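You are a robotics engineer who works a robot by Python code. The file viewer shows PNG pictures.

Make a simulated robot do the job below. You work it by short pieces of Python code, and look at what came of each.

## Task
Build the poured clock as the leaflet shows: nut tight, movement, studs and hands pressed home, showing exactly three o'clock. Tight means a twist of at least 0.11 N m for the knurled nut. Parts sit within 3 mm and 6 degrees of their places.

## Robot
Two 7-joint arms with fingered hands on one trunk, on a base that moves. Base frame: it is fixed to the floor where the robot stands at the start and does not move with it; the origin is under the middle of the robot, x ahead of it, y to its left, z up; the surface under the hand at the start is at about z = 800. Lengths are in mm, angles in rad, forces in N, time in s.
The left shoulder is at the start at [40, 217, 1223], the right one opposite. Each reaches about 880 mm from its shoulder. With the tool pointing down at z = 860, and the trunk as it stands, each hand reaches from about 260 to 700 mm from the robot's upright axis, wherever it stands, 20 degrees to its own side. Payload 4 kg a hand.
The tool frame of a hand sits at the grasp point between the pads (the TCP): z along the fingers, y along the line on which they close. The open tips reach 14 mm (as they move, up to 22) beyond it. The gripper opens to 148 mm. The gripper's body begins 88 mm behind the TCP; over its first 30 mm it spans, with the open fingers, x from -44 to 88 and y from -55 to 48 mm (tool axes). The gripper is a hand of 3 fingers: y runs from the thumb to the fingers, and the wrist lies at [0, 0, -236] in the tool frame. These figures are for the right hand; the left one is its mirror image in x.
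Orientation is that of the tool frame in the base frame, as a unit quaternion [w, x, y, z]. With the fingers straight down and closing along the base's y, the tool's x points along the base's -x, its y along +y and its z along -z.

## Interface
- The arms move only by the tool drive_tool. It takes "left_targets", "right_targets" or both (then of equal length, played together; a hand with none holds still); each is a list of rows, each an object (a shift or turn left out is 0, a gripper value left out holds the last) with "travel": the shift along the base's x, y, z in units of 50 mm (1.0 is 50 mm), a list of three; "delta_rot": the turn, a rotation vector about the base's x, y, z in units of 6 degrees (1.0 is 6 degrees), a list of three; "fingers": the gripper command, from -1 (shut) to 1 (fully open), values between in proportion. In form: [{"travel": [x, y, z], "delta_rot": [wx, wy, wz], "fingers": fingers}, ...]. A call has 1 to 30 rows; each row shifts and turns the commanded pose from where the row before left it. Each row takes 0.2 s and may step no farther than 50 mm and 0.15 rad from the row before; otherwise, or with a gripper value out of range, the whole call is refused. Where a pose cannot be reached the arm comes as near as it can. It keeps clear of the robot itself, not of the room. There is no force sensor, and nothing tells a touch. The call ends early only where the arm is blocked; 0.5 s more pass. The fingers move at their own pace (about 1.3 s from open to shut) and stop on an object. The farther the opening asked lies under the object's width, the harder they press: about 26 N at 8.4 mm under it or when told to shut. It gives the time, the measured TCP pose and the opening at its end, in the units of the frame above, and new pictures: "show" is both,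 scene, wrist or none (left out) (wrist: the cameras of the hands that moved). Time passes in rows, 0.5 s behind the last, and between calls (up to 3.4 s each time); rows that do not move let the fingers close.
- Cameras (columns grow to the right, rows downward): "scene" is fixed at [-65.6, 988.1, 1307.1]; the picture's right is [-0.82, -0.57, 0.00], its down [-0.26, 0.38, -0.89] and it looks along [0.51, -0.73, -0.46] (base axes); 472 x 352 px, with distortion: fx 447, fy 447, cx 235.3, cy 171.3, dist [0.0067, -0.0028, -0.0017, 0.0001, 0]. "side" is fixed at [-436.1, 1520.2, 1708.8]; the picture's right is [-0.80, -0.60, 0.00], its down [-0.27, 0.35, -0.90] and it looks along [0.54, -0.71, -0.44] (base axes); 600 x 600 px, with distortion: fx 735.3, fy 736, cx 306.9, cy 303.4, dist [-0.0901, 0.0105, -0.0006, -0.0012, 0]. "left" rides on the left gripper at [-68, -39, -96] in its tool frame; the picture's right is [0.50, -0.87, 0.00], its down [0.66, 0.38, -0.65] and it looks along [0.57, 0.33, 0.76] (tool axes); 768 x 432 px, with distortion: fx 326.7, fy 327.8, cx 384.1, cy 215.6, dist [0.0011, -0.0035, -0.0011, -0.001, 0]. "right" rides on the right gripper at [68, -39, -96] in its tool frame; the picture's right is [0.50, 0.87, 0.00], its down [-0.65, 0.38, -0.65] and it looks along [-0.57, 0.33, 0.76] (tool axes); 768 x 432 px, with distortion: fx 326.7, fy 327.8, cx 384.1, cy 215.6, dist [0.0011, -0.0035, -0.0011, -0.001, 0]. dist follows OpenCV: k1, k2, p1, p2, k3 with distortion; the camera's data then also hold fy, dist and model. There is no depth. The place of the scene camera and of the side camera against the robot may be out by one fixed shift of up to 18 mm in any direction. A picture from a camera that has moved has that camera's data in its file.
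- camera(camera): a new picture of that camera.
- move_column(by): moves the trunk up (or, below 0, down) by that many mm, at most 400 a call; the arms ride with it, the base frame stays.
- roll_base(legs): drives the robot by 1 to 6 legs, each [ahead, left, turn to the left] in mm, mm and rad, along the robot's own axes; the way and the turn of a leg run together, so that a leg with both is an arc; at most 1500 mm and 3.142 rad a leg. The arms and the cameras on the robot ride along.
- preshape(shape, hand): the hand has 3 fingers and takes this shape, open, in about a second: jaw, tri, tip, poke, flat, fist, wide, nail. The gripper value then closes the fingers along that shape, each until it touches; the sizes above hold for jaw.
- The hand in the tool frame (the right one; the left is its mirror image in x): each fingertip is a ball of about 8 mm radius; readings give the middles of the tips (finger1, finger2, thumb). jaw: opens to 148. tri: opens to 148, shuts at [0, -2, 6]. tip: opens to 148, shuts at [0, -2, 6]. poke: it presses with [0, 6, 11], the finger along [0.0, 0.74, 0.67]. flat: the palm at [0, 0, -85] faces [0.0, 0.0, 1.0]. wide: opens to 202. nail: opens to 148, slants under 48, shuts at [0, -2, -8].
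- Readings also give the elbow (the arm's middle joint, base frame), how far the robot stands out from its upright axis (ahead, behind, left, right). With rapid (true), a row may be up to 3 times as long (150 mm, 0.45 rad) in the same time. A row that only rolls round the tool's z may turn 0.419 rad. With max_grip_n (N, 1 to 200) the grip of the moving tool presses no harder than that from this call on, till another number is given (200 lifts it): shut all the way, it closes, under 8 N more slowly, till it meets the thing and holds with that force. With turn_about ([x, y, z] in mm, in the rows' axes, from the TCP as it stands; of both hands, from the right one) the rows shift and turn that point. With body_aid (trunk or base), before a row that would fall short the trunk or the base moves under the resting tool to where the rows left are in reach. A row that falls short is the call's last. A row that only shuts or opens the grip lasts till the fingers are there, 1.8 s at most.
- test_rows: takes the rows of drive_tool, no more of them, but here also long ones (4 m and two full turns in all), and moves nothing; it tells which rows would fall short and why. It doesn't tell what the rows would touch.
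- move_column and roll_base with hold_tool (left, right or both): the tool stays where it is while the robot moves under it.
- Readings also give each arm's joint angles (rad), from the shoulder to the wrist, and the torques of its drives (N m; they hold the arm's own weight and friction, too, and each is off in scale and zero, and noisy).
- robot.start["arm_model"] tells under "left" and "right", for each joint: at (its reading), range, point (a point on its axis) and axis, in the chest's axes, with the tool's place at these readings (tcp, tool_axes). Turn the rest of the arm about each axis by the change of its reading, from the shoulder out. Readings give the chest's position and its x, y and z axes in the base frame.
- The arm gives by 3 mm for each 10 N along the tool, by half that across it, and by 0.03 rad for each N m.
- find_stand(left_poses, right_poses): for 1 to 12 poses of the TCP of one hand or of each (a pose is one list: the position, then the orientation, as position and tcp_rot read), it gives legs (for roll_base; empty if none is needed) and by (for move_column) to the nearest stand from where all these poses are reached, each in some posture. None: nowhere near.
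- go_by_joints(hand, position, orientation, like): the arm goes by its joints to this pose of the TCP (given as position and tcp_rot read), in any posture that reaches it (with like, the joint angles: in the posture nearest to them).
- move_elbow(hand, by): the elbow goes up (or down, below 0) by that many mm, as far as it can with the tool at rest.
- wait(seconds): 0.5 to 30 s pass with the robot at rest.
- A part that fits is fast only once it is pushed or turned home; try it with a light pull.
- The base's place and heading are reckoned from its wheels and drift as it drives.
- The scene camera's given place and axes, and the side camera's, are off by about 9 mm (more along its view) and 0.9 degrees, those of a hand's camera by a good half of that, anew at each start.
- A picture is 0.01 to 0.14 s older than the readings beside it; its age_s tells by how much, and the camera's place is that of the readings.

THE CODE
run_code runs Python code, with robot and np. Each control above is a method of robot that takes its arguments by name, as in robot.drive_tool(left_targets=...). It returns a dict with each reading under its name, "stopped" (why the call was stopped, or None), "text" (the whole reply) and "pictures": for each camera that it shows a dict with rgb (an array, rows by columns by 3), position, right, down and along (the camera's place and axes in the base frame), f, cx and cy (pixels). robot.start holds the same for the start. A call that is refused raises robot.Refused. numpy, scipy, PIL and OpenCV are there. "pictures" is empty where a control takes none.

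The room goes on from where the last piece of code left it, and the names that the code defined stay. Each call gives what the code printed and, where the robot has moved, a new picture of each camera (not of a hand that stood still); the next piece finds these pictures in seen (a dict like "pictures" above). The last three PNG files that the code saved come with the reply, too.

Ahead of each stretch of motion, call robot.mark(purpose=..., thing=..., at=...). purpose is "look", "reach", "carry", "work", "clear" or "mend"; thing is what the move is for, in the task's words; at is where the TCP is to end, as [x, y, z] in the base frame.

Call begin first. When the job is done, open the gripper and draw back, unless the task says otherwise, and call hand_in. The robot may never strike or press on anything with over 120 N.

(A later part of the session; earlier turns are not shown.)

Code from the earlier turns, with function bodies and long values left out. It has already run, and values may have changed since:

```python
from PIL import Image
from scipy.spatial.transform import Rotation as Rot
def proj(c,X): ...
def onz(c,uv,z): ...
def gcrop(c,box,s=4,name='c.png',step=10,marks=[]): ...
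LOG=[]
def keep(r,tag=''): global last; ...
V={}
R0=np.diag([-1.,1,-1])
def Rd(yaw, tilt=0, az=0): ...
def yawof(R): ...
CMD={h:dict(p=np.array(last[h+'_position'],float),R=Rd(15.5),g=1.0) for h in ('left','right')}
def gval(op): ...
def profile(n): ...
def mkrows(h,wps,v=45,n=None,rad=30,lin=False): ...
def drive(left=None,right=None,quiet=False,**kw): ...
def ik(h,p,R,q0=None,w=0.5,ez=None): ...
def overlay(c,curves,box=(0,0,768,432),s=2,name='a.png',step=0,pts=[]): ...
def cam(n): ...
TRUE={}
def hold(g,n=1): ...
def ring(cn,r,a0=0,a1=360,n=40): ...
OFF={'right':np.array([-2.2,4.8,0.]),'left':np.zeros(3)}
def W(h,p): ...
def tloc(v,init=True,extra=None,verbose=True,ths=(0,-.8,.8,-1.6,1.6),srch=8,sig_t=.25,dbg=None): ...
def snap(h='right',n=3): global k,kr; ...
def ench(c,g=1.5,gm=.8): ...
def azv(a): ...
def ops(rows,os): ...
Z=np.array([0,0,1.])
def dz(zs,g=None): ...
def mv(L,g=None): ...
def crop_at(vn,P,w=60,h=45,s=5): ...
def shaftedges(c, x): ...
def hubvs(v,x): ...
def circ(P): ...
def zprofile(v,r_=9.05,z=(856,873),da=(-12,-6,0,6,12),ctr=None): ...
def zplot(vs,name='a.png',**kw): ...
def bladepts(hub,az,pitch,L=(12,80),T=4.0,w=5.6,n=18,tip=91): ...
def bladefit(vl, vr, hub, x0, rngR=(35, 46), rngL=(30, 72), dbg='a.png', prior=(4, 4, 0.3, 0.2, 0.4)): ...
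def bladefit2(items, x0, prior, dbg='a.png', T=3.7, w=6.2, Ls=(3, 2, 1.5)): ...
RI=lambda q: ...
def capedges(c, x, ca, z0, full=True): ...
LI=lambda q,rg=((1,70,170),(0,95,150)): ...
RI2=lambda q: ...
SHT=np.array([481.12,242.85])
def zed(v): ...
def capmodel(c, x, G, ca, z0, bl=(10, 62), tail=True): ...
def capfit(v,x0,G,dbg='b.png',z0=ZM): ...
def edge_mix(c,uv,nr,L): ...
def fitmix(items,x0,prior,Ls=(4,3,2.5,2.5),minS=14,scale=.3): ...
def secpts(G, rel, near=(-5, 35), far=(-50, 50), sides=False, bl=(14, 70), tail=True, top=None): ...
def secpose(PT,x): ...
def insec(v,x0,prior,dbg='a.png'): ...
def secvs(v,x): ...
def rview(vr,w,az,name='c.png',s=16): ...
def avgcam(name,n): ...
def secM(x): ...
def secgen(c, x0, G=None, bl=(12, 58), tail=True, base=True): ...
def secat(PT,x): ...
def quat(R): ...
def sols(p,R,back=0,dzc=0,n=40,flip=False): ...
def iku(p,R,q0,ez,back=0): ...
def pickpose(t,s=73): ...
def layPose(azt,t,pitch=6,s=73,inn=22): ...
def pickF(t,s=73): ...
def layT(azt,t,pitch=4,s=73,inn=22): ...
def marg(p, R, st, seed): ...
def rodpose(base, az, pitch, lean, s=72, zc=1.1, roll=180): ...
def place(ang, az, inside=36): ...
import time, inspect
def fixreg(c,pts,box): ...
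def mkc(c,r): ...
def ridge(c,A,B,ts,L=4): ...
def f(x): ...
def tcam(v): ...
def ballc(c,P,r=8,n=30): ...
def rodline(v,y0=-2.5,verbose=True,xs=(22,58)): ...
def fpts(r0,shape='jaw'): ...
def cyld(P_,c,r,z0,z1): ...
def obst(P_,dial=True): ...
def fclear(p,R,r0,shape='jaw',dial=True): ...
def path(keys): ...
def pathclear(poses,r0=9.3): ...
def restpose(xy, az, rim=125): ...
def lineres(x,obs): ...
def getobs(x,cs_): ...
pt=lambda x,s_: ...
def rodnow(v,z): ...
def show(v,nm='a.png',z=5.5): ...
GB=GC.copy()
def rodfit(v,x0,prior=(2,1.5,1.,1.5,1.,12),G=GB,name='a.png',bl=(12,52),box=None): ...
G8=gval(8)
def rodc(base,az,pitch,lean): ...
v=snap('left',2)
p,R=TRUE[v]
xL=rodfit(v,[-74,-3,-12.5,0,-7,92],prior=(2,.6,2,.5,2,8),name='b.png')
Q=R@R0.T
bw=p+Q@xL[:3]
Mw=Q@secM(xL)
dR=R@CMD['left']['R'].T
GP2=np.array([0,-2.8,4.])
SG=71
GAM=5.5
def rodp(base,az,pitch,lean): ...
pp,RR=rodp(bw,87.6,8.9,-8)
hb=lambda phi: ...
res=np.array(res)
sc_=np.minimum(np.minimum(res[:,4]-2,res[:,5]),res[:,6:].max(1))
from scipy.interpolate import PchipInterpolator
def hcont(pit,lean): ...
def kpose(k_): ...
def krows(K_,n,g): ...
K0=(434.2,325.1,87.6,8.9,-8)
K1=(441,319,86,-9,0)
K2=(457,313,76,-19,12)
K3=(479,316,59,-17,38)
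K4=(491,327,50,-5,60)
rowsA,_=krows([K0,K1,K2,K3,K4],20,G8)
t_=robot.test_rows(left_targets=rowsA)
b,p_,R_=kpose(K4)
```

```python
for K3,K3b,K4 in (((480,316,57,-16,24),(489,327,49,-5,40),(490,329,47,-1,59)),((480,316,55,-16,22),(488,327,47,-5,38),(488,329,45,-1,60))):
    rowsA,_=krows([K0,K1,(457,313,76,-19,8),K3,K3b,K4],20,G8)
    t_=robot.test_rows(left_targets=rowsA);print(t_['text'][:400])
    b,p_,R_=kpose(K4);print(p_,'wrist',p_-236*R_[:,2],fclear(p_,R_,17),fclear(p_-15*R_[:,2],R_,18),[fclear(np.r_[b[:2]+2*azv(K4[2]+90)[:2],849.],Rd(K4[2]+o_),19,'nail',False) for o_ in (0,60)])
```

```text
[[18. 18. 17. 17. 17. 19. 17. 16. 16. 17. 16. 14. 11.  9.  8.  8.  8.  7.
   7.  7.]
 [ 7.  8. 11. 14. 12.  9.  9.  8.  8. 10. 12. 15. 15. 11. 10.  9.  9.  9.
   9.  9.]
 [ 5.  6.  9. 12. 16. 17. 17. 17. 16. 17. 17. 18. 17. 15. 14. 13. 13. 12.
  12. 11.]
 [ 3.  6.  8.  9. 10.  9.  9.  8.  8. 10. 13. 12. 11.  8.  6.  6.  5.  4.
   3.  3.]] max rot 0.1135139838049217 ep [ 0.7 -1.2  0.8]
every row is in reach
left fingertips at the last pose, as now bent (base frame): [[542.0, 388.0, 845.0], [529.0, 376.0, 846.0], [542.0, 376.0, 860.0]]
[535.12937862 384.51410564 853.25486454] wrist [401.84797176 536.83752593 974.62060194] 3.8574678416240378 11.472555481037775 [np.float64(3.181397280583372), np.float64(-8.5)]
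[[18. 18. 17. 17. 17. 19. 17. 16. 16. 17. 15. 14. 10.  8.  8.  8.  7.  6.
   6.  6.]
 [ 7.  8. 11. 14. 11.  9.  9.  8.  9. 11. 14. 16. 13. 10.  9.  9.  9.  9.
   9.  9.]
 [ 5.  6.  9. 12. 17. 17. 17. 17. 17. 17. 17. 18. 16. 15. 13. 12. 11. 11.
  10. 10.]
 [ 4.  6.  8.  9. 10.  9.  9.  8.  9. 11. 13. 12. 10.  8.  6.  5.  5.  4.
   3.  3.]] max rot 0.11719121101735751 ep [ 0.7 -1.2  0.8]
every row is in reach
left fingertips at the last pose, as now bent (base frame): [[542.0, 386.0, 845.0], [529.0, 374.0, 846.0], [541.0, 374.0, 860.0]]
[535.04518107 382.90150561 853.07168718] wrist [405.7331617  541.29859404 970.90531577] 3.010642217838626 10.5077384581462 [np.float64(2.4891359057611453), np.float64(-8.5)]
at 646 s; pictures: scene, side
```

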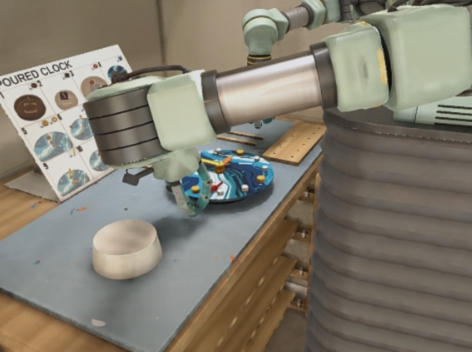

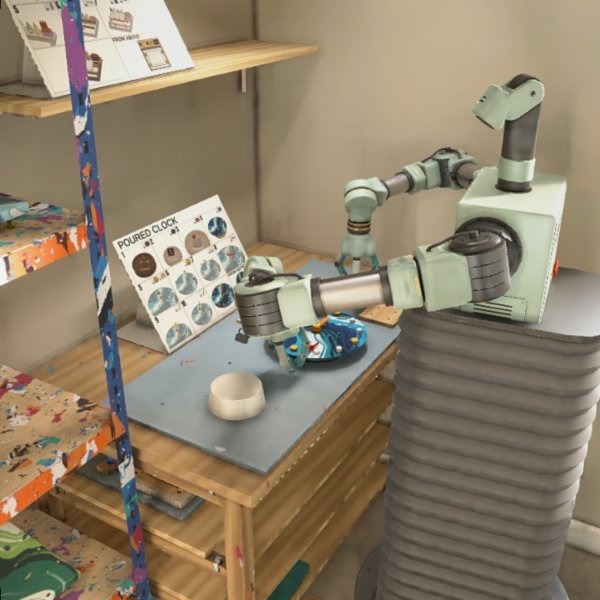

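```python
K3b=(490,325,50,-8,36)
rowsA,pe=krows([K0,K1,(457,313,76,-19,8),(480,316,57,-16,23),K3b],14,G8)
t_=robot.test_rows(left_targets=rowsA);print(t_['text'][:200])
assert 'every row' in t_['text']
robot.mark(purpose='mend',thing='second hand',at=pe.round(1).tolist())
r=drive(left=rowsA,max_grip_n=1.5)
v=snap('left',2);rodnow(v,4.);_=show(v);tloc(v);p,R=TRUE[v];print('OFF',p-CMD['left']['p'],np.degrees(Rot.from_matrix(R@CMD['left']['R'].T).as_rotvec()).round(2))
```

```text
[[18. 18. 17. 17. 18. 17. 16. 16. 17. 15. 13. 10.  9.  9.]
 [ 7.  9. 11. 14. 10.  9.  8.  8. 10. 13. 16. 12.  9.  8.]
 [ 5.  7. 10. 14. 18. 17. 17. 16. 17. 17. 18. 17. 16. 15.]
 [ 4.  7.  8.  9. 10.  9.  8.  8. 10. 13. 12. 10.  8.  7.]] max rot 0.1255141548557646 ep [ 0.7 -1.2  0.8]
every row is in reach
left fingertips at the last pose, as now bent (base frame): [[536.0, 388.0, 858.0], [524.0, 375.0, 857.0], [540.0, 372.0, 868.0]]
left t 649.1 stop None pos [531.6 380.7 864.2] err [-7.6  5.8 -1.8] roterr deg [ 0.19  0.01 -0.04] yaw 46.2 open 9.2 
   tips [[-9.3, 5.8, 4.6], [9.2, 5.8, 5.1], [0.2, -11.2, 5.5]] q [1.347, 0.494, -1.81, 1.768, -2.429, 0.822, 0.305] elbow [258.1, 692.9, 1141.6] 
   tau [17.2, 1.2, 7.52, 1.49, -0.24, -0.55, -0.02] chest [14.0, 231.3, 1223.9]
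y(x) at z=4.0 [-4.  -4.1 -4.2 -4.4 -4.6 -4.7 -4.8] at 0: -3.26 slope -0.030
l107 blocks 47 ncc 0.96 rms 0.34 tcp [531.57 380.94 864.58] corr [ 0.89  0.21  0.26  0.02 -0.05 -0.33] sd [0.27 0.27 0.34] yaw 45.88 tilt [ 26.75 -20.9 ]
OFF [-7.65764605  6.07593197 -1.45200599] [ 0.19 -0.03 -0.38]
at 649 s; pictures: scene, left, side, a.png
```

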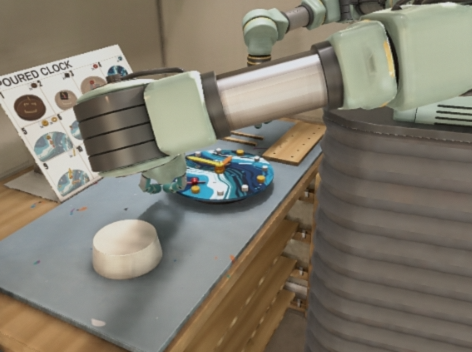

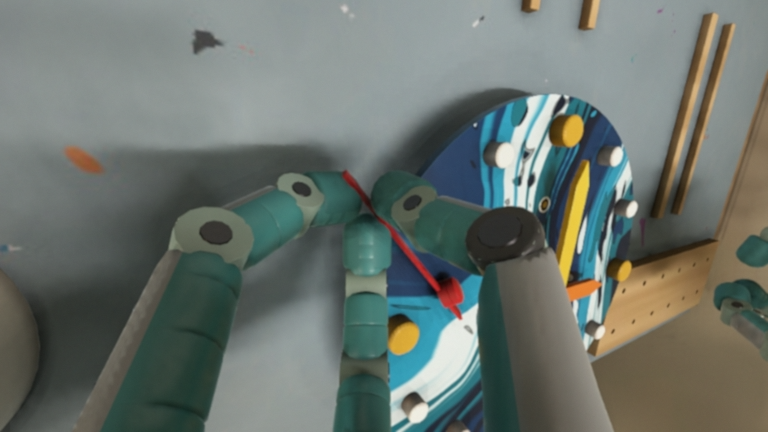

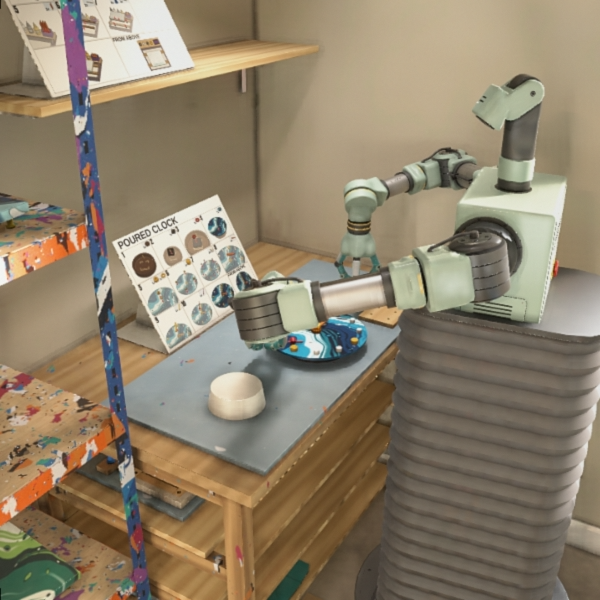

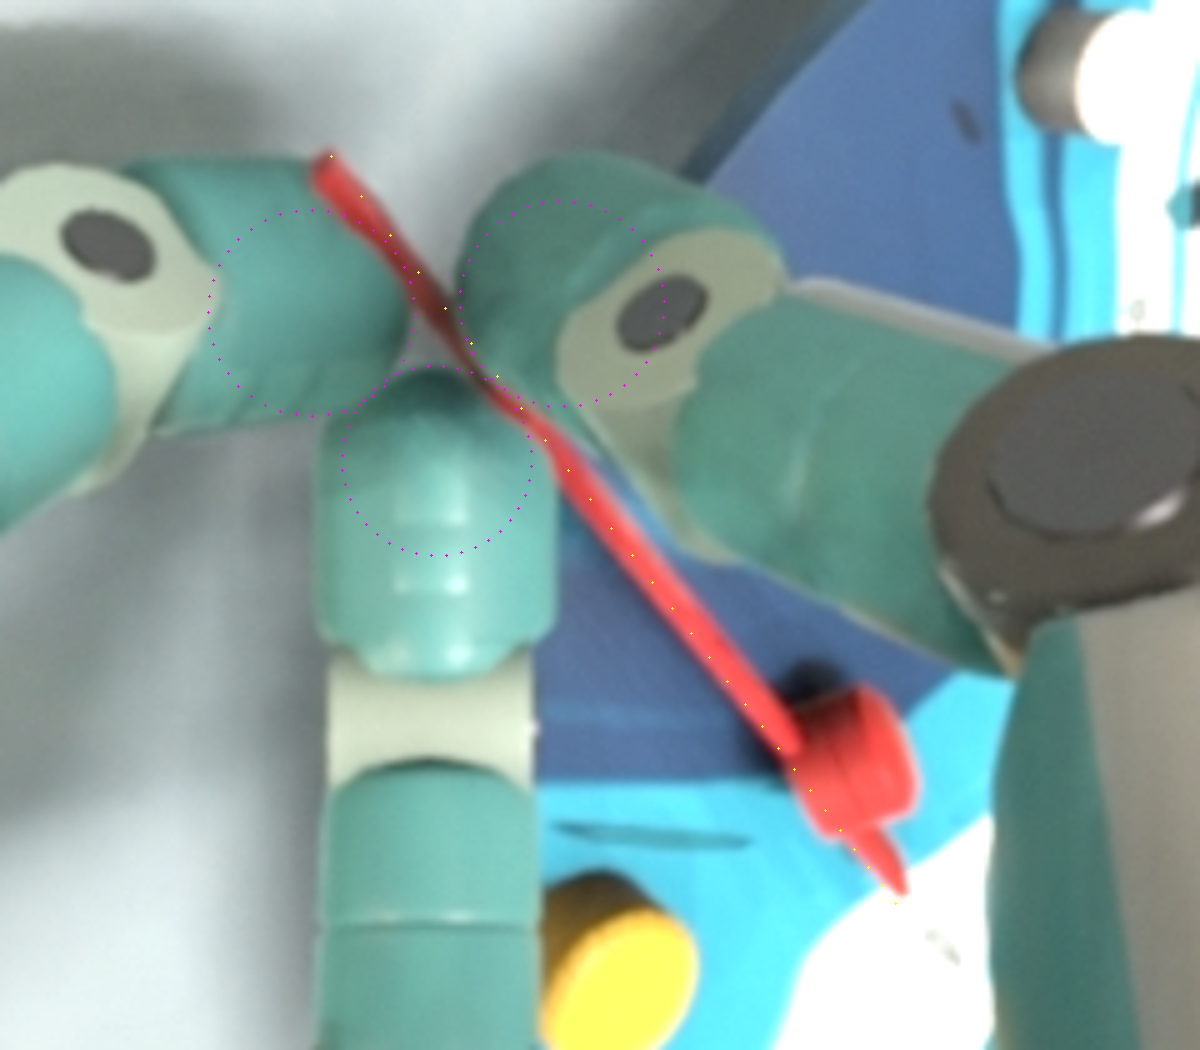

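```python
xL=rodfit(v,[-71,-2.5,-9.5,0.3,-4,82],prior=(1.5,.6,2,.5,2,8),name='b.png')
Q=R@R0.T;bw=p+Q@xL[:3];Mw=Q@secM(xL);print('base',bw.round(1),'blade',Mw[:,0].round(3),'az %.1f'%np.degrees(np.arctan2(Mw[1,0],Mw[0,0])),'phi %.1f'%np.degrees(np.arccos(-Mw[2,2])))
OFF['left']=p-CMD['left']['p'];dR=R@CMD['left']['R'].T
for K4 in ((492,328,48,-1,54),(493,328,50,-1,52)):
    b,p_,R_=kpose(K4);print(p_,'wrist',p_-236*R_[:,2],fclear(p_,R_,17),fclear(p_-15*R_[:,2],R_,18),obst(b+np.linspace(-25,95,60)[:,None]*azv(K4[2]),False).min(),[fclear(np.r_[b[:2]+3.5*azv(K4[2]+90)[:2],849.],Rd(K4[2]+o_),19,'nail',False) for o_ in (0,60)])
```

```text
l107 [-68.19  -3.14  -7.68   0.2   -3.95  87.45] 56 0.14 0.98 [0.85 0.25 0.65 0.23 0.53 0.76]
 s at pinch 68.4 rod in tool [-0.   -3.65  2.94] base [68.2 -3.1  7.7] cap axis from z 92.5
base [490.6 326.5 855.9] blade [0.644 0.756 0.117] az 49.6 phi 128.6
[536.13979246 384.29577615 854.15329413] wrist [408.4265349  526.47963171 992.60572301] 3.635330598837948 11.603868725941414 8.892431046084926 [np.float64(3.5890840470249117), np.float64(-8.5)]
[535.15058262 385.79607882 854.50349933] wrist [406.2596781  520.17671078 999.50343204] 4.125111921060922 12.303561643598316 9.112030682302404 [np.float64(4.436863375872605), np.float64(-8.5)]
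at 649 s; pictures: b.png
```

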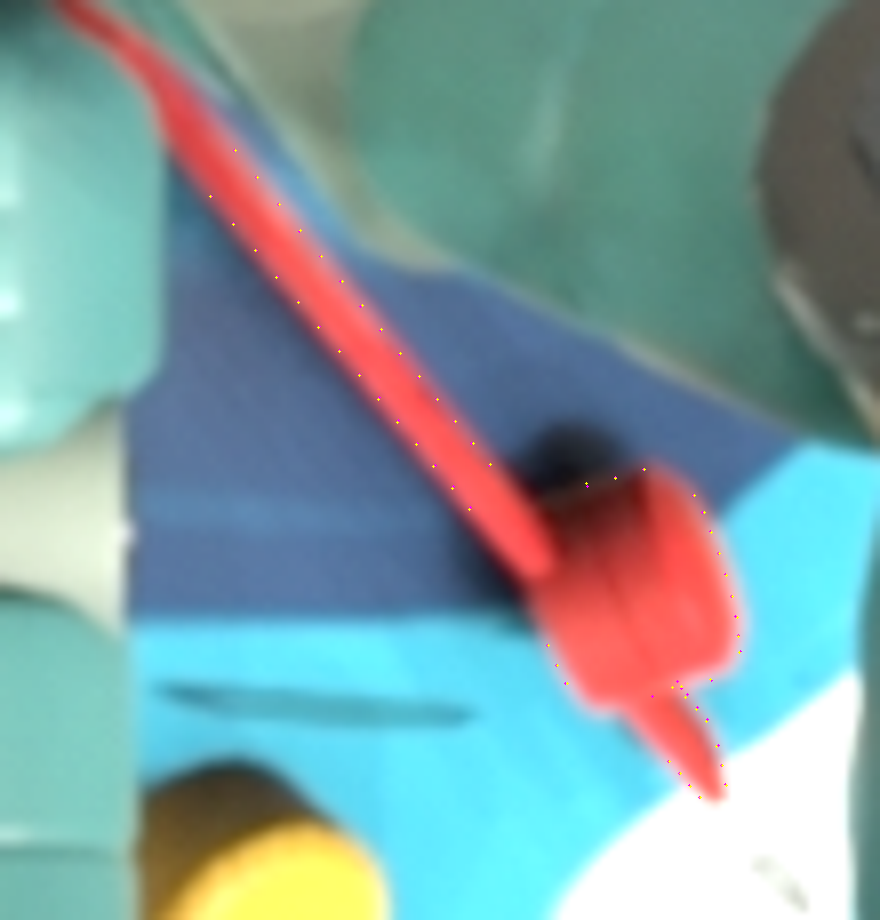

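```python
K4=(493,328,50,-1,52)
rows,pe=krows([K3b,K4],4,G8)
b,p_,R_=kpose(K4);bk=azv(140);print([round(fclear(p_+bk*d_,R_,17),1) for d_ in (0,4,10,18,24)])
rows+=ops(hold(0,3),[8,18,18])+mv([bk*4,bk*9+Z*1,bk*9+Z*4],gval(18))
t_=robot.test_rows(left_targets=rows);print(t_['text'][:200])
assert 'every row' in t_['text']
robot.mark(purpose='mend',thing='second hand',at=(pe+bk*22+Z*5).round(1).tolist())
r=drive(left=rows,max_grip_n=1.5)
v=snap('left',3);_=show(v);tloc(v)
```

```text
[[ 9.  8.  8.  8.]
 [ 8.  8.  8.  8.]
 [15. 15. 15. 15.]
 [ 6.  5.  4.  4.]] max rot 0.09917525687145069 ep [-0.2 -1.  -1.1]
[np.float64(4.1), np.float64(6.1), np.float64(9.3), np.float64(13.5), np.float64(16.8)]
every row is in reach
left fingertips at the last pose, as now bent (base frame): [[524.0, 405.0, 852.0], [512.0, 392.0, 853.0], [526.0, 392.0, 866.0]]
left t 652.4 stop None pos [516.5 398.5 861.4] err [-9.5  4.6  0.4] roterr deg [0.43 0.19 0.4 ] yaw 47.6 open 19.2 
   tips [[-15.0, 8.8, 5.8], [15.3, 9.0, 6.4], [-0.2, -17.1, 5.8]] q [1.15, 0.668, -1.688, 1.778, -2.367, 0.443, 0.269] elbow [200.4, 735.1, 1095.0] 
   tau [16.48, 1.67, 7.06, 1.83, 0.03, -0.69, -0.08] chest [13.6, 231.7, 1223.9]
l108 blocks 60 ncc 0.94 rms 0.32 tcp [517.7  400.21 861.  ] corr [ 1.43  0.93  0.42  0.02 -0.1  -0.34] sd [0.38 0.43 0.35] yaw 47.13 tilt [ 31.45 -32.25]
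at 652 s; pictures: scene, left, side, a.png
```

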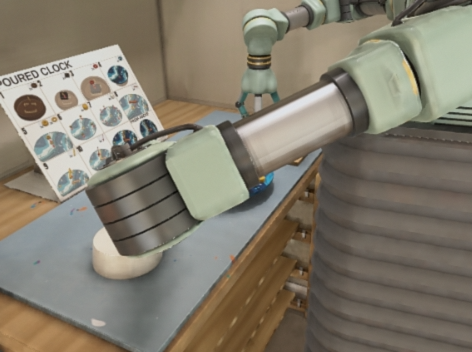

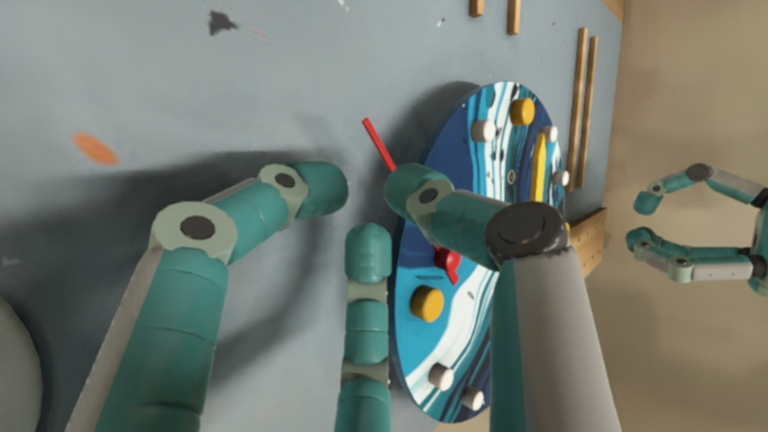

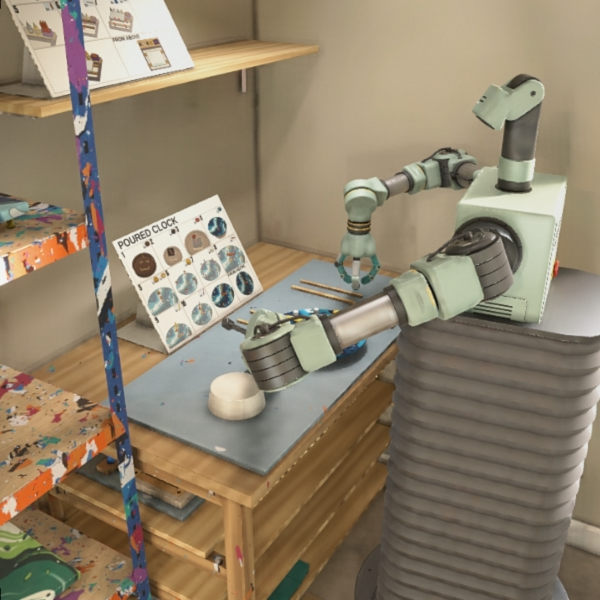

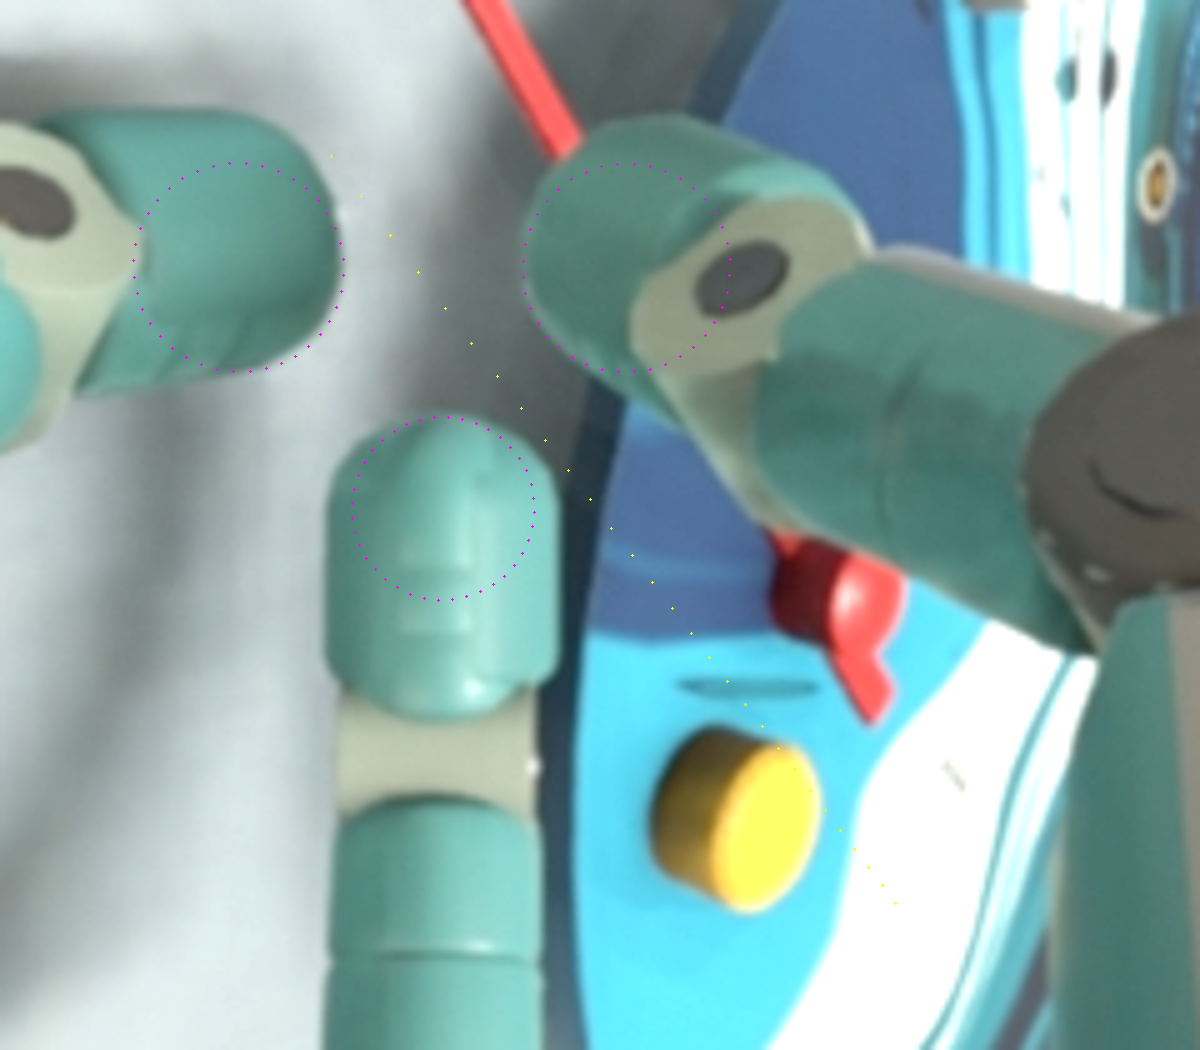

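```python
c=cam(v);uv=np.array([[280+875/5,140+600/5]]);print(onz(c,uv,857.4))
b=onz(c,uv,857.4)[0];x0=np.r_[b[:2],848.3,50,0,0]
P1=secgen(c,x0,G=GB,bl=(66,92));ok=np.ones(len(P1[0]),bool)
uvp=proj(c,secat(P1,x0)[0]);ok=~((uvp[:,1]>165)&(uvp[:,1]<140+530/5+(uvp[:,0]-280-770/5)*.4))
x,inf=fitmix([(c,lambda y:tuple(q_[ok] for q_ in secat(P1,y)))],x0,(3,3,.1,4,.1,.1),Ls=(5,4,3,2.5,2));print(x.round(2),inf['n'],inf['med'],inf['inl'],inf['sd'].round(2));xS=x
overlay(ench(c),inf['cur'][0],(350,110,480,300),5,'a.png')
for n_ in ('l93','l94','l95','l96','l97'):
    print(n_,V[n_]['tcp'],V[n_]['tips'].tolist(),TRUE[n_][0].round(2),round(yawof(TRUE[n_][1]),1))
Image.fromarray(np.hstack([gcrop(ench(cam(n_),1.6),(310,140,430,290),4,None,0) for n_ in ('l94','l95','l96')])).save('b.png')
print([(q['t'],q.get('left_position'),q.get('left_opening')) for t,q in LOG if 612<q['t']<631])
```

```text
[[491.15720538 328.89623067 857.4       ]]
[ 4.9060e+02  3.3110e+02  8.4828e+02  4.8850e+01 -0.0000e+00  1.0000e-02] 28 0.11688812768733942 0.8928571428571429 [0.1  0.19 0.1  0.09 0.1  0.1 ]
l93 [422.2 423.2 813.9] [[-18.1, 9.7, -8.9], [18.5, 9.7, -7.6], [0.8, -20.9, -8.0]] [422.22 423.09 813.75] -142.5
l94 [423.3 424.1 813.1] [[-11.9, 6.9, -9.5], [9.7, 7.1, -10.3], [-0.5, -14.1, -9.1]] [423.55 424.15 812.68] -142.5
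l95 [422.1 423.4 828.1] [[-11.8, 5.7, -9.2], [9.7, 7.1, -10.3], [-0.5, -14.1, -9.1]] [421.68 423.84 827.83] -142.5
l96 [481.3 240.3 885.7] [[-10.1, 6.4, -8.4], [11.4, 6.5, -8.6], [0.0, -12.2, -8.7]] [480.95 240.61 886.46] 66.6
l97 [481.3 240.3 885.7] [[-10.1, 6.4, -8.4], [11.4, 6.5, -8.6], [0.0, -12.2, -8.7]] [480.95 240.61 886.46] 66.6
[(612.6, [481.3, 241.3, 866.0], 14.7), (613.1, [481.3, 241.3, 865.7], 15.2), (615.0, [480.7, 239.8, 864.7], 25.0), (618.7, [423.1, 424.5, 832.7], 25.3), (619.9, [422.2, 423.2, 813.9], 25.3), (622.7, [423.3, 424.1, 813.1], 13.1), (623.8, [422.1, 423.4, 828.1], 13.1), (628.5, [481.3, 240.3, 885.7], 8.4), (630.1, [480.6, 240.2, 916.9], 8.4)]
at 652 s; pictures: a.png, b.png
```

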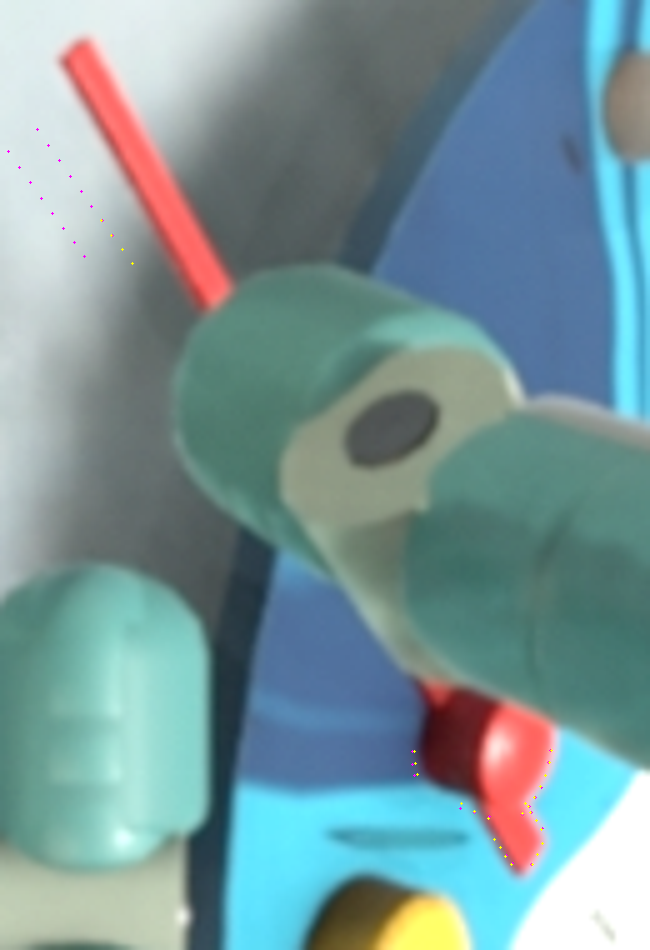

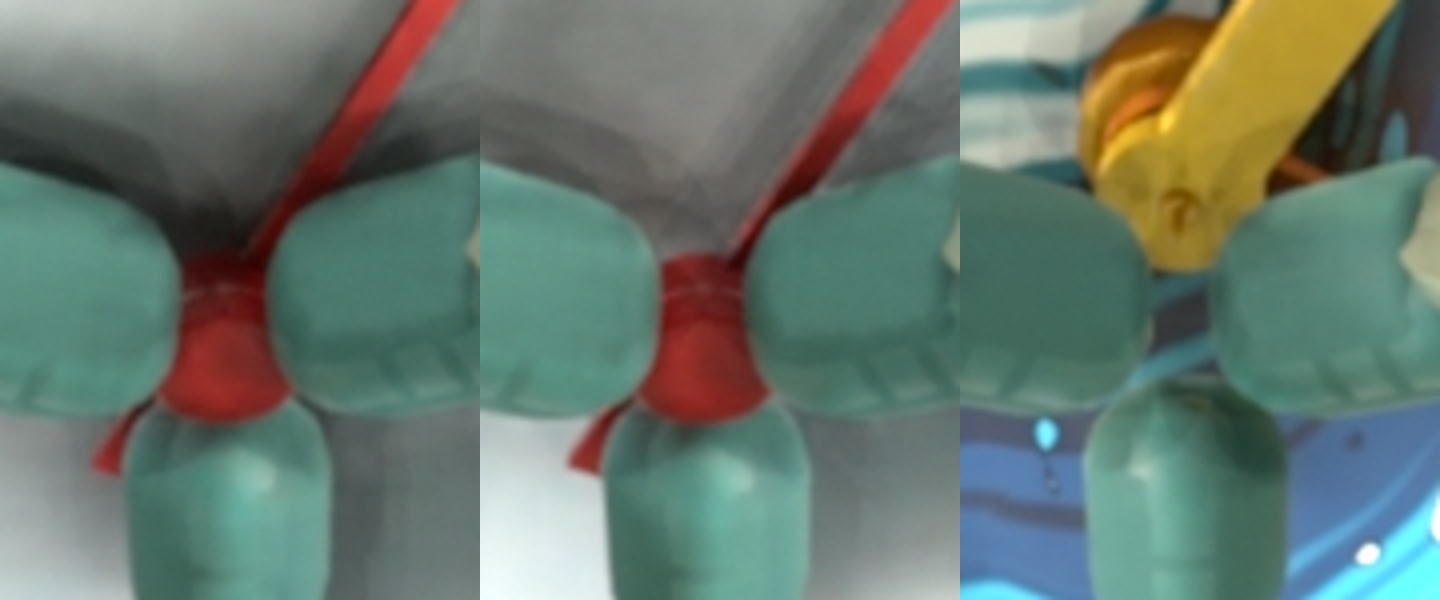

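```python
tp=onz(c,np.array([350+77/5-.5,110+48/5-.5]),849.5);print('tip',tp,np.degrees(np.arctan2(*(tp-xS[:3])[[1,0]])),np.linalg.norm((tp-xS[:3])[:2]))
x0=np.r_[xS[:2],848.3,np.degrees(np.arctan2(*(tp-xS[:3])[[1,0]])),0,0]
P1=secgen(c,x0,G=GB,bl=(62,90));uvp=proj(c,secat(P1,x0)[0]);ok=~((uvp[:,1]>165)&(uvp[:,1]<140+545/5+(uvp[:,0]-280-770/5)*.3))
x,inf=fitmix([(c,lambda y:tuple(q_[ok] for q_ in secat(P1,y)))],x0,(3,3,.1,4,.1,.1),Ls=(4,3,2.5,2));print(x.round(2),inf['n'],inf['med'],inf['inl'],inf['sd'].round(2));xS=x
overlay(ench(c),inf['cur'][0],(350,110,480,300),5,'b.png')
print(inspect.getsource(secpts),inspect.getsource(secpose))
for n_ in ('l94','l95'):
    try: xx=insec(n_,[0,0,-1,-60,0,0],(2,2,2,4,3,3),dbg='a.png')
    except Exception as e: print(e)
```

```text
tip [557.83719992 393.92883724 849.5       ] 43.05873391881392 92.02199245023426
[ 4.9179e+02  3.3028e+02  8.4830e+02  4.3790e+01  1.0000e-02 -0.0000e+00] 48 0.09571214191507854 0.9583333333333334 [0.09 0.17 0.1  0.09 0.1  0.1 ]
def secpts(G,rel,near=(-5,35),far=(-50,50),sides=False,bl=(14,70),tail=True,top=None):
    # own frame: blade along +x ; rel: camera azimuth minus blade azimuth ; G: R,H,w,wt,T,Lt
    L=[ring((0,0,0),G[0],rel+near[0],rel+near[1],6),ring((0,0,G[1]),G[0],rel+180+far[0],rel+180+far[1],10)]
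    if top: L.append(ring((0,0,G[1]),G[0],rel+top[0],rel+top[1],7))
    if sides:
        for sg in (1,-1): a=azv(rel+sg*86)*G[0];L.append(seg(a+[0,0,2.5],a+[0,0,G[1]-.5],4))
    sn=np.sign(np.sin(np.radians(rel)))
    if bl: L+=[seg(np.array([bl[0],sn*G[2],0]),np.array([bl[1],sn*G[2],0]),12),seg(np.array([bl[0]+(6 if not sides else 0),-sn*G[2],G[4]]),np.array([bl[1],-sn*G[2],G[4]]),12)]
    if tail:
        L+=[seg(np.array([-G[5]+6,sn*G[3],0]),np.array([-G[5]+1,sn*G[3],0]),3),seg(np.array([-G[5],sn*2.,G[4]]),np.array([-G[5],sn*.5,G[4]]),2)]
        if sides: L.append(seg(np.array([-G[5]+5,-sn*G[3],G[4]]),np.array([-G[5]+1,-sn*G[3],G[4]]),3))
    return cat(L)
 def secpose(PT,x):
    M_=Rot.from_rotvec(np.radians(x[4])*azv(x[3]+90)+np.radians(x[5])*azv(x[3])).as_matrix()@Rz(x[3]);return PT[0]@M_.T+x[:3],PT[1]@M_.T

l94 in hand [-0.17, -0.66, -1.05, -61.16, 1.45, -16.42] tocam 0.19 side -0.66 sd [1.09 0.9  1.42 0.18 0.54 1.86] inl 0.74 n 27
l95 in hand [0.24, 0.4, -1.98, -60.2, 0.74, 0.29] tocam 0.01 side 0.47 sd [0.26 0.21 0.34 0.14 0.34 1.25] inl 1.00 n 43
at 652 s; pictures: b.png, a.png
```

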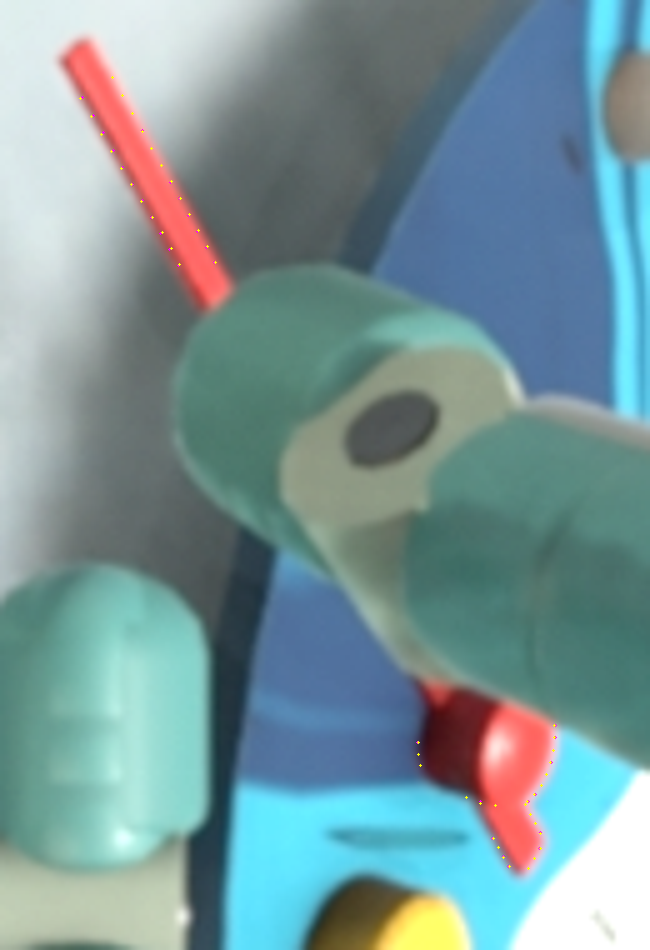

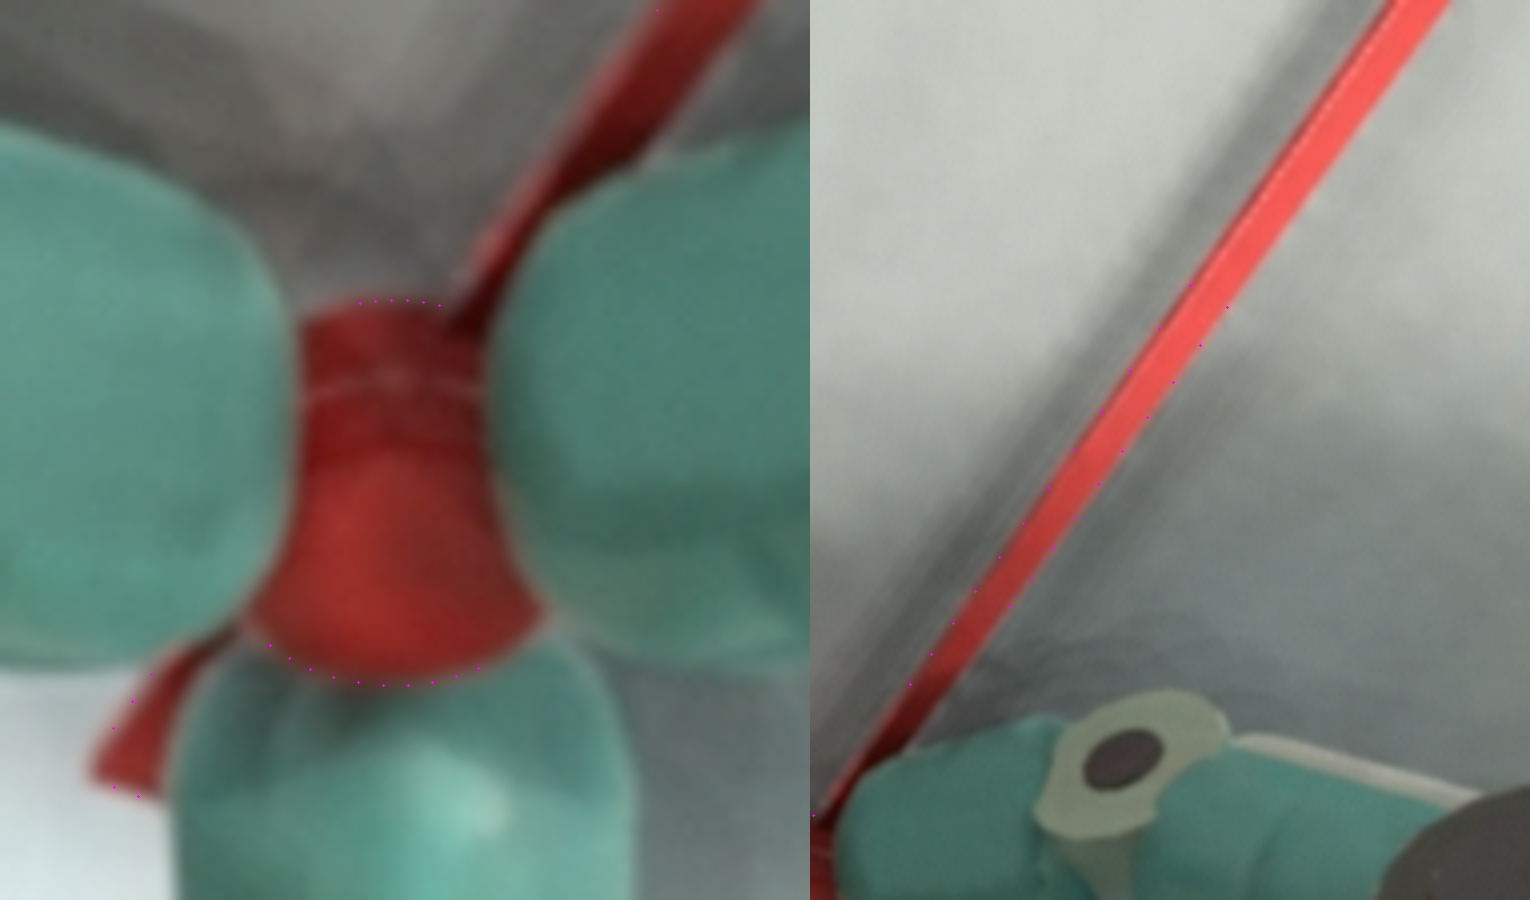

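```python
for yw in range(40,86,5): print(yw,round(fclear(np.r_[xS[:2],852.7],Rd(yw),19,'nail',False),1),round(fclear(np.r_[xS[:2],852.7],Rd(yw),15,'nail',False),1),end=' | ')
vr=snap('right',3);tloc(vr);cr=cam(vr);e=np.array(cr['position'])-np.r_[SHT,874];print('\nright cam az %.1f el %.1f dist %.0f'%(np.degrees(np.arctan2(e[1],e[0])),np.degrees(np.arcsin(e[2]/np.linalg.norm(e))),np.linalg.norm(e)))
Image.fromarray(crop_at(vr,np.r_[SHT,868],50,36,10)).save('a.png')
```

```text
40 2.0 2.5 | 45 3.6 3.7 | 50 5.2 4.9 | 55 6.3 5.9 | 60 4.7 4.6 | 65 3.2 3.4 | 70 1.6 2.1 | 75 0.1 0.8 | 80 -1.3 -0.5 | 85 -2.6 -1.5 | r219 blocks 119 ncc 0.95 rms 0.25 tcp [498.69  41.52 898.65] corr [-2.9  -0.24  1.02  0.05  0.03 -0.44] sd [0.31 0.67 0.81] yaw 89.36 tilt [-0.12  0.05]

right cam az -78.1 el 24.3 dist 310
at 652 s; pictures: a.png
```

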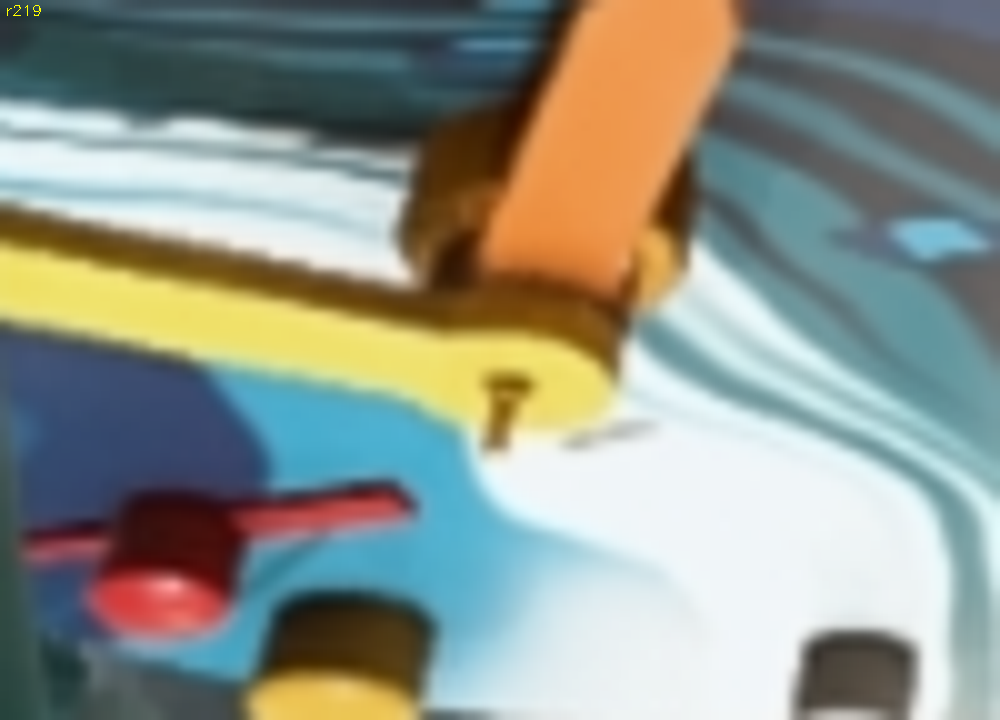

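```python
OFF['left']=np.array([-8.1,5.6,-.6]);YW=62.4;RG=Rd(YW)
p0=CMD['left']['p'];tgt=W('left',np.r_[xS[:2],902])
rows,poses=mkrows('left',[(p0+[-3,0,26],Rot.from_rotvec(.25*Rot.from_matrix(RG@CMD['left']['R'].T).as_rotvec()).as_matrix()@CMD['left']['R'],None),(tgt,RG,None)],v=46,rad=60)
print(len(rows),[round(fclear(p_+OFF['left'],R_,18)) for p_,R_,g_ in poses])
t_=robot.test_rows(left_targets=rows);print(t_['text'][:200]);assert 'every row' in t_['text']
robot.mark(purpose='reach',thing='second hand',at=W('left',np.r_[xS[:2],872]).round(1).tolist())
r=drive(left=rows,max_grip_n=30,quiet=True)
r=keep(robot.preshape(shape='nail',hand='left'),'preshape');CMD['left']['g']=1.
r=drive(left=ops(dz([-1,-3,-5,-7,-7,-5,-2],0),[100,60,36,26,22,22,22]))
v=snap('left',3);tloc(v);p,R=TRUE[v];print('OFF',p-CMD['left']['p'])
c=cam(v);P1=secgen(c,xS,G=GB,bl=(14,50),tail=False)
x,inf=fitmix([(c,lambda y:secat(P1,y))],xS,(2,2,.05,3,.05,.05),Ls=(4,3,2.5,2));print(x.round(2),inf['n'],inf['med'],inf['inl'],inf['sd'].round(2))
overlay(ench(c),inf['cur'][0],(300,60,460,260),5,'a.png')
```

```text
9 [16, 21, 25, 25, 23, 24, 27, 31, 32]
every row is in reach
left fingertips at the last pose, as now bent (base frame): [[491.0, 347.0, 896.0], [477.0, 321.0, 896.0], [507.0, 322.0, 896.0]]
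left t 658.9 stop None pos [492.1 329.6 871.6] err [-7.8  4.9 -1. ] roterr deg [ 0.41 -0.02 -0.24] yaw 62.2 open 20.6 
   tips [[-13.2, 8.3, -10.1], [13.1, 7.8, -10.0], [0.1, -18.1, -9.7]] q [1.562, 0.066, -1.937, 1.449, -1.943, 1.419, 0.216] elbow [339.9, 560.0, 1205.7] 
   tau [19.26, 0.62, 6.73, -0.18, 0.04, -0.1, -0.07] chest [15.3, 232.6, 1222.3]
l109 blocks 109 ncc 0.97 rms 0.29 tcp [492.32 330.52 871.68] corr [ 0.42  0.31 -0.15  0.02  0.04 -0.41] sd [0.09 0.1  0.15] yaw 61.77 tilt [-0.08  0.4 ]
OFF [-7.5725587   5.83945787 -0.91617983]
[491.74 330.34 848.32  44.     0.    -0.  ] 46 0.15931965108832657 0.8695652173913043 [0.07 0.1  0.05 0.11 0.05 0.05]
at 659 s; pictures: scene, left, side, a.png
```

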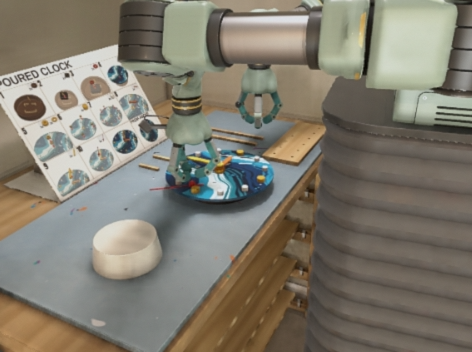

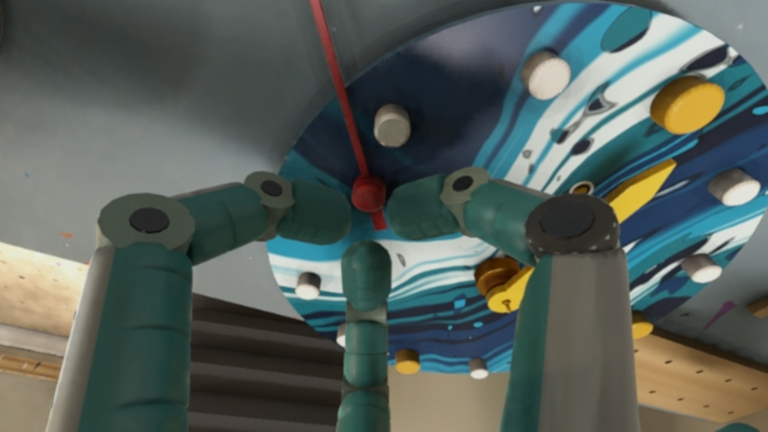

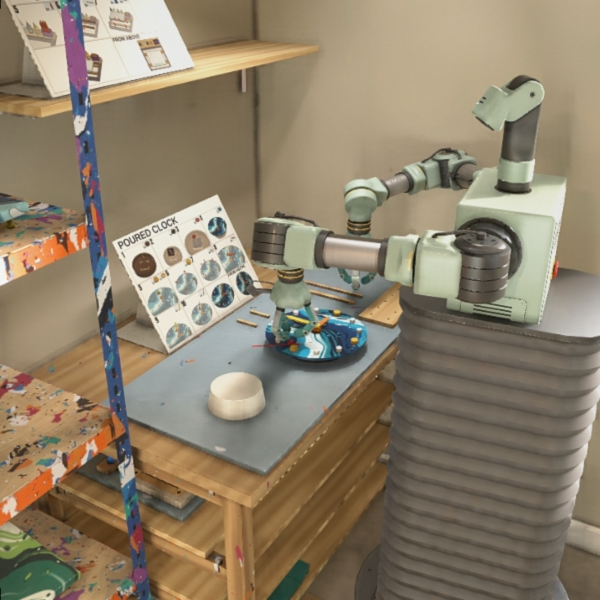

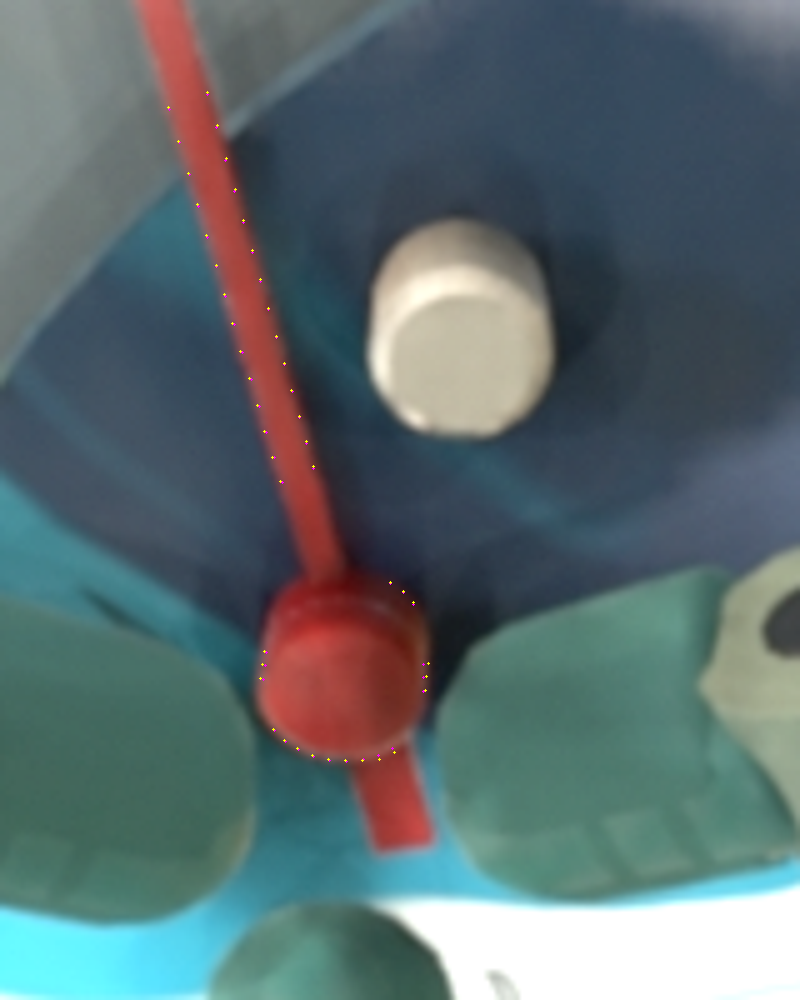

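```python
xS=x
robot.mark(purpose='reach',thing='second hand',at=(CMD['left']['p']+[-.5,-.15,-19]).round(1).tolist())
r=drive(left=ops(mv([[-.2,-.05,-2],[-.3,-.1,-5],[0,0,-6],[0,0,-4],[0,0,-2]],0),[25]*5))
v=snap('left',3);tloc(v);p,R=TRUE[v];print('OFF',p-CMD['left']['p'])
vr=snap('right',4);tloc(vr);cr=cam(vr);u=proj(cr,xS[:3]+[0,0,6])[0].astype(int)
tips=p+V[v]['tips']@R.T
overlay(ench(cr),[np.vstack([ballc(cr,t_,8,24) for t_ in tips]),proj(cr,np.vstack([ring(xS[:3],6.85,n=16)[0],ring(xS[:3]+[0,0,9.2],6.85,n=16)[0]]))],(u[0]-36,u[1]-22,u[0]+36,u[1]+30),14,'b.png')
c=cam(v);overlay(ench(c),[np.vstack([ballc(c,t_,8,30) for t_ in tips])],(290,130,450,310),5,'a.png');print()
```

```text
left t 660.3 stop None pos [491.9 331.  853.3] err [-7.5  6.5 -0.3] roterr deg [ 0.41 -0.02 -0.14] yaw 62.3 open 23.1 
   tips [[-17.0, 9.6, -7.7], [16.8, 9.9, -8.7], [0.1, -19.9, -8.0]] q [1.529, 0.059, -1.95, 1.424, -1.958, 1.395, 0.22] elbow [344.6, 556.5, 1197.4] 
   tau [18.57, -0.25, 6.41, -0.23, -0.07, -0.2, -0.01] chest [15.4, 232.6, 1222.3]
l110 blocks 117 ncc 0.97 rms 0.33 tcp [492.15 331.05 853.39] corr [ 0.78  0.28 -0.28  0.06  0.05 -0.46] sd [0.08 0.12 0.13] yaw 61.81 tilt [-0.1   0.42]
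OFF [-7.24779784  6.52366811 -0.20848964]
r220 blocks 106 ncc 0.93 rms 0.22 tcp [498.77  41.58 898.4 ] corr [-2.93 -0.09  0.82  0.1   0.02 -0.44] sd [0.32 0.74 0.9 ] yaw 89.36 tilt [-0.12  0.1 ]
at 660 s; pictures: scene, left, side, b.png, a.png
```

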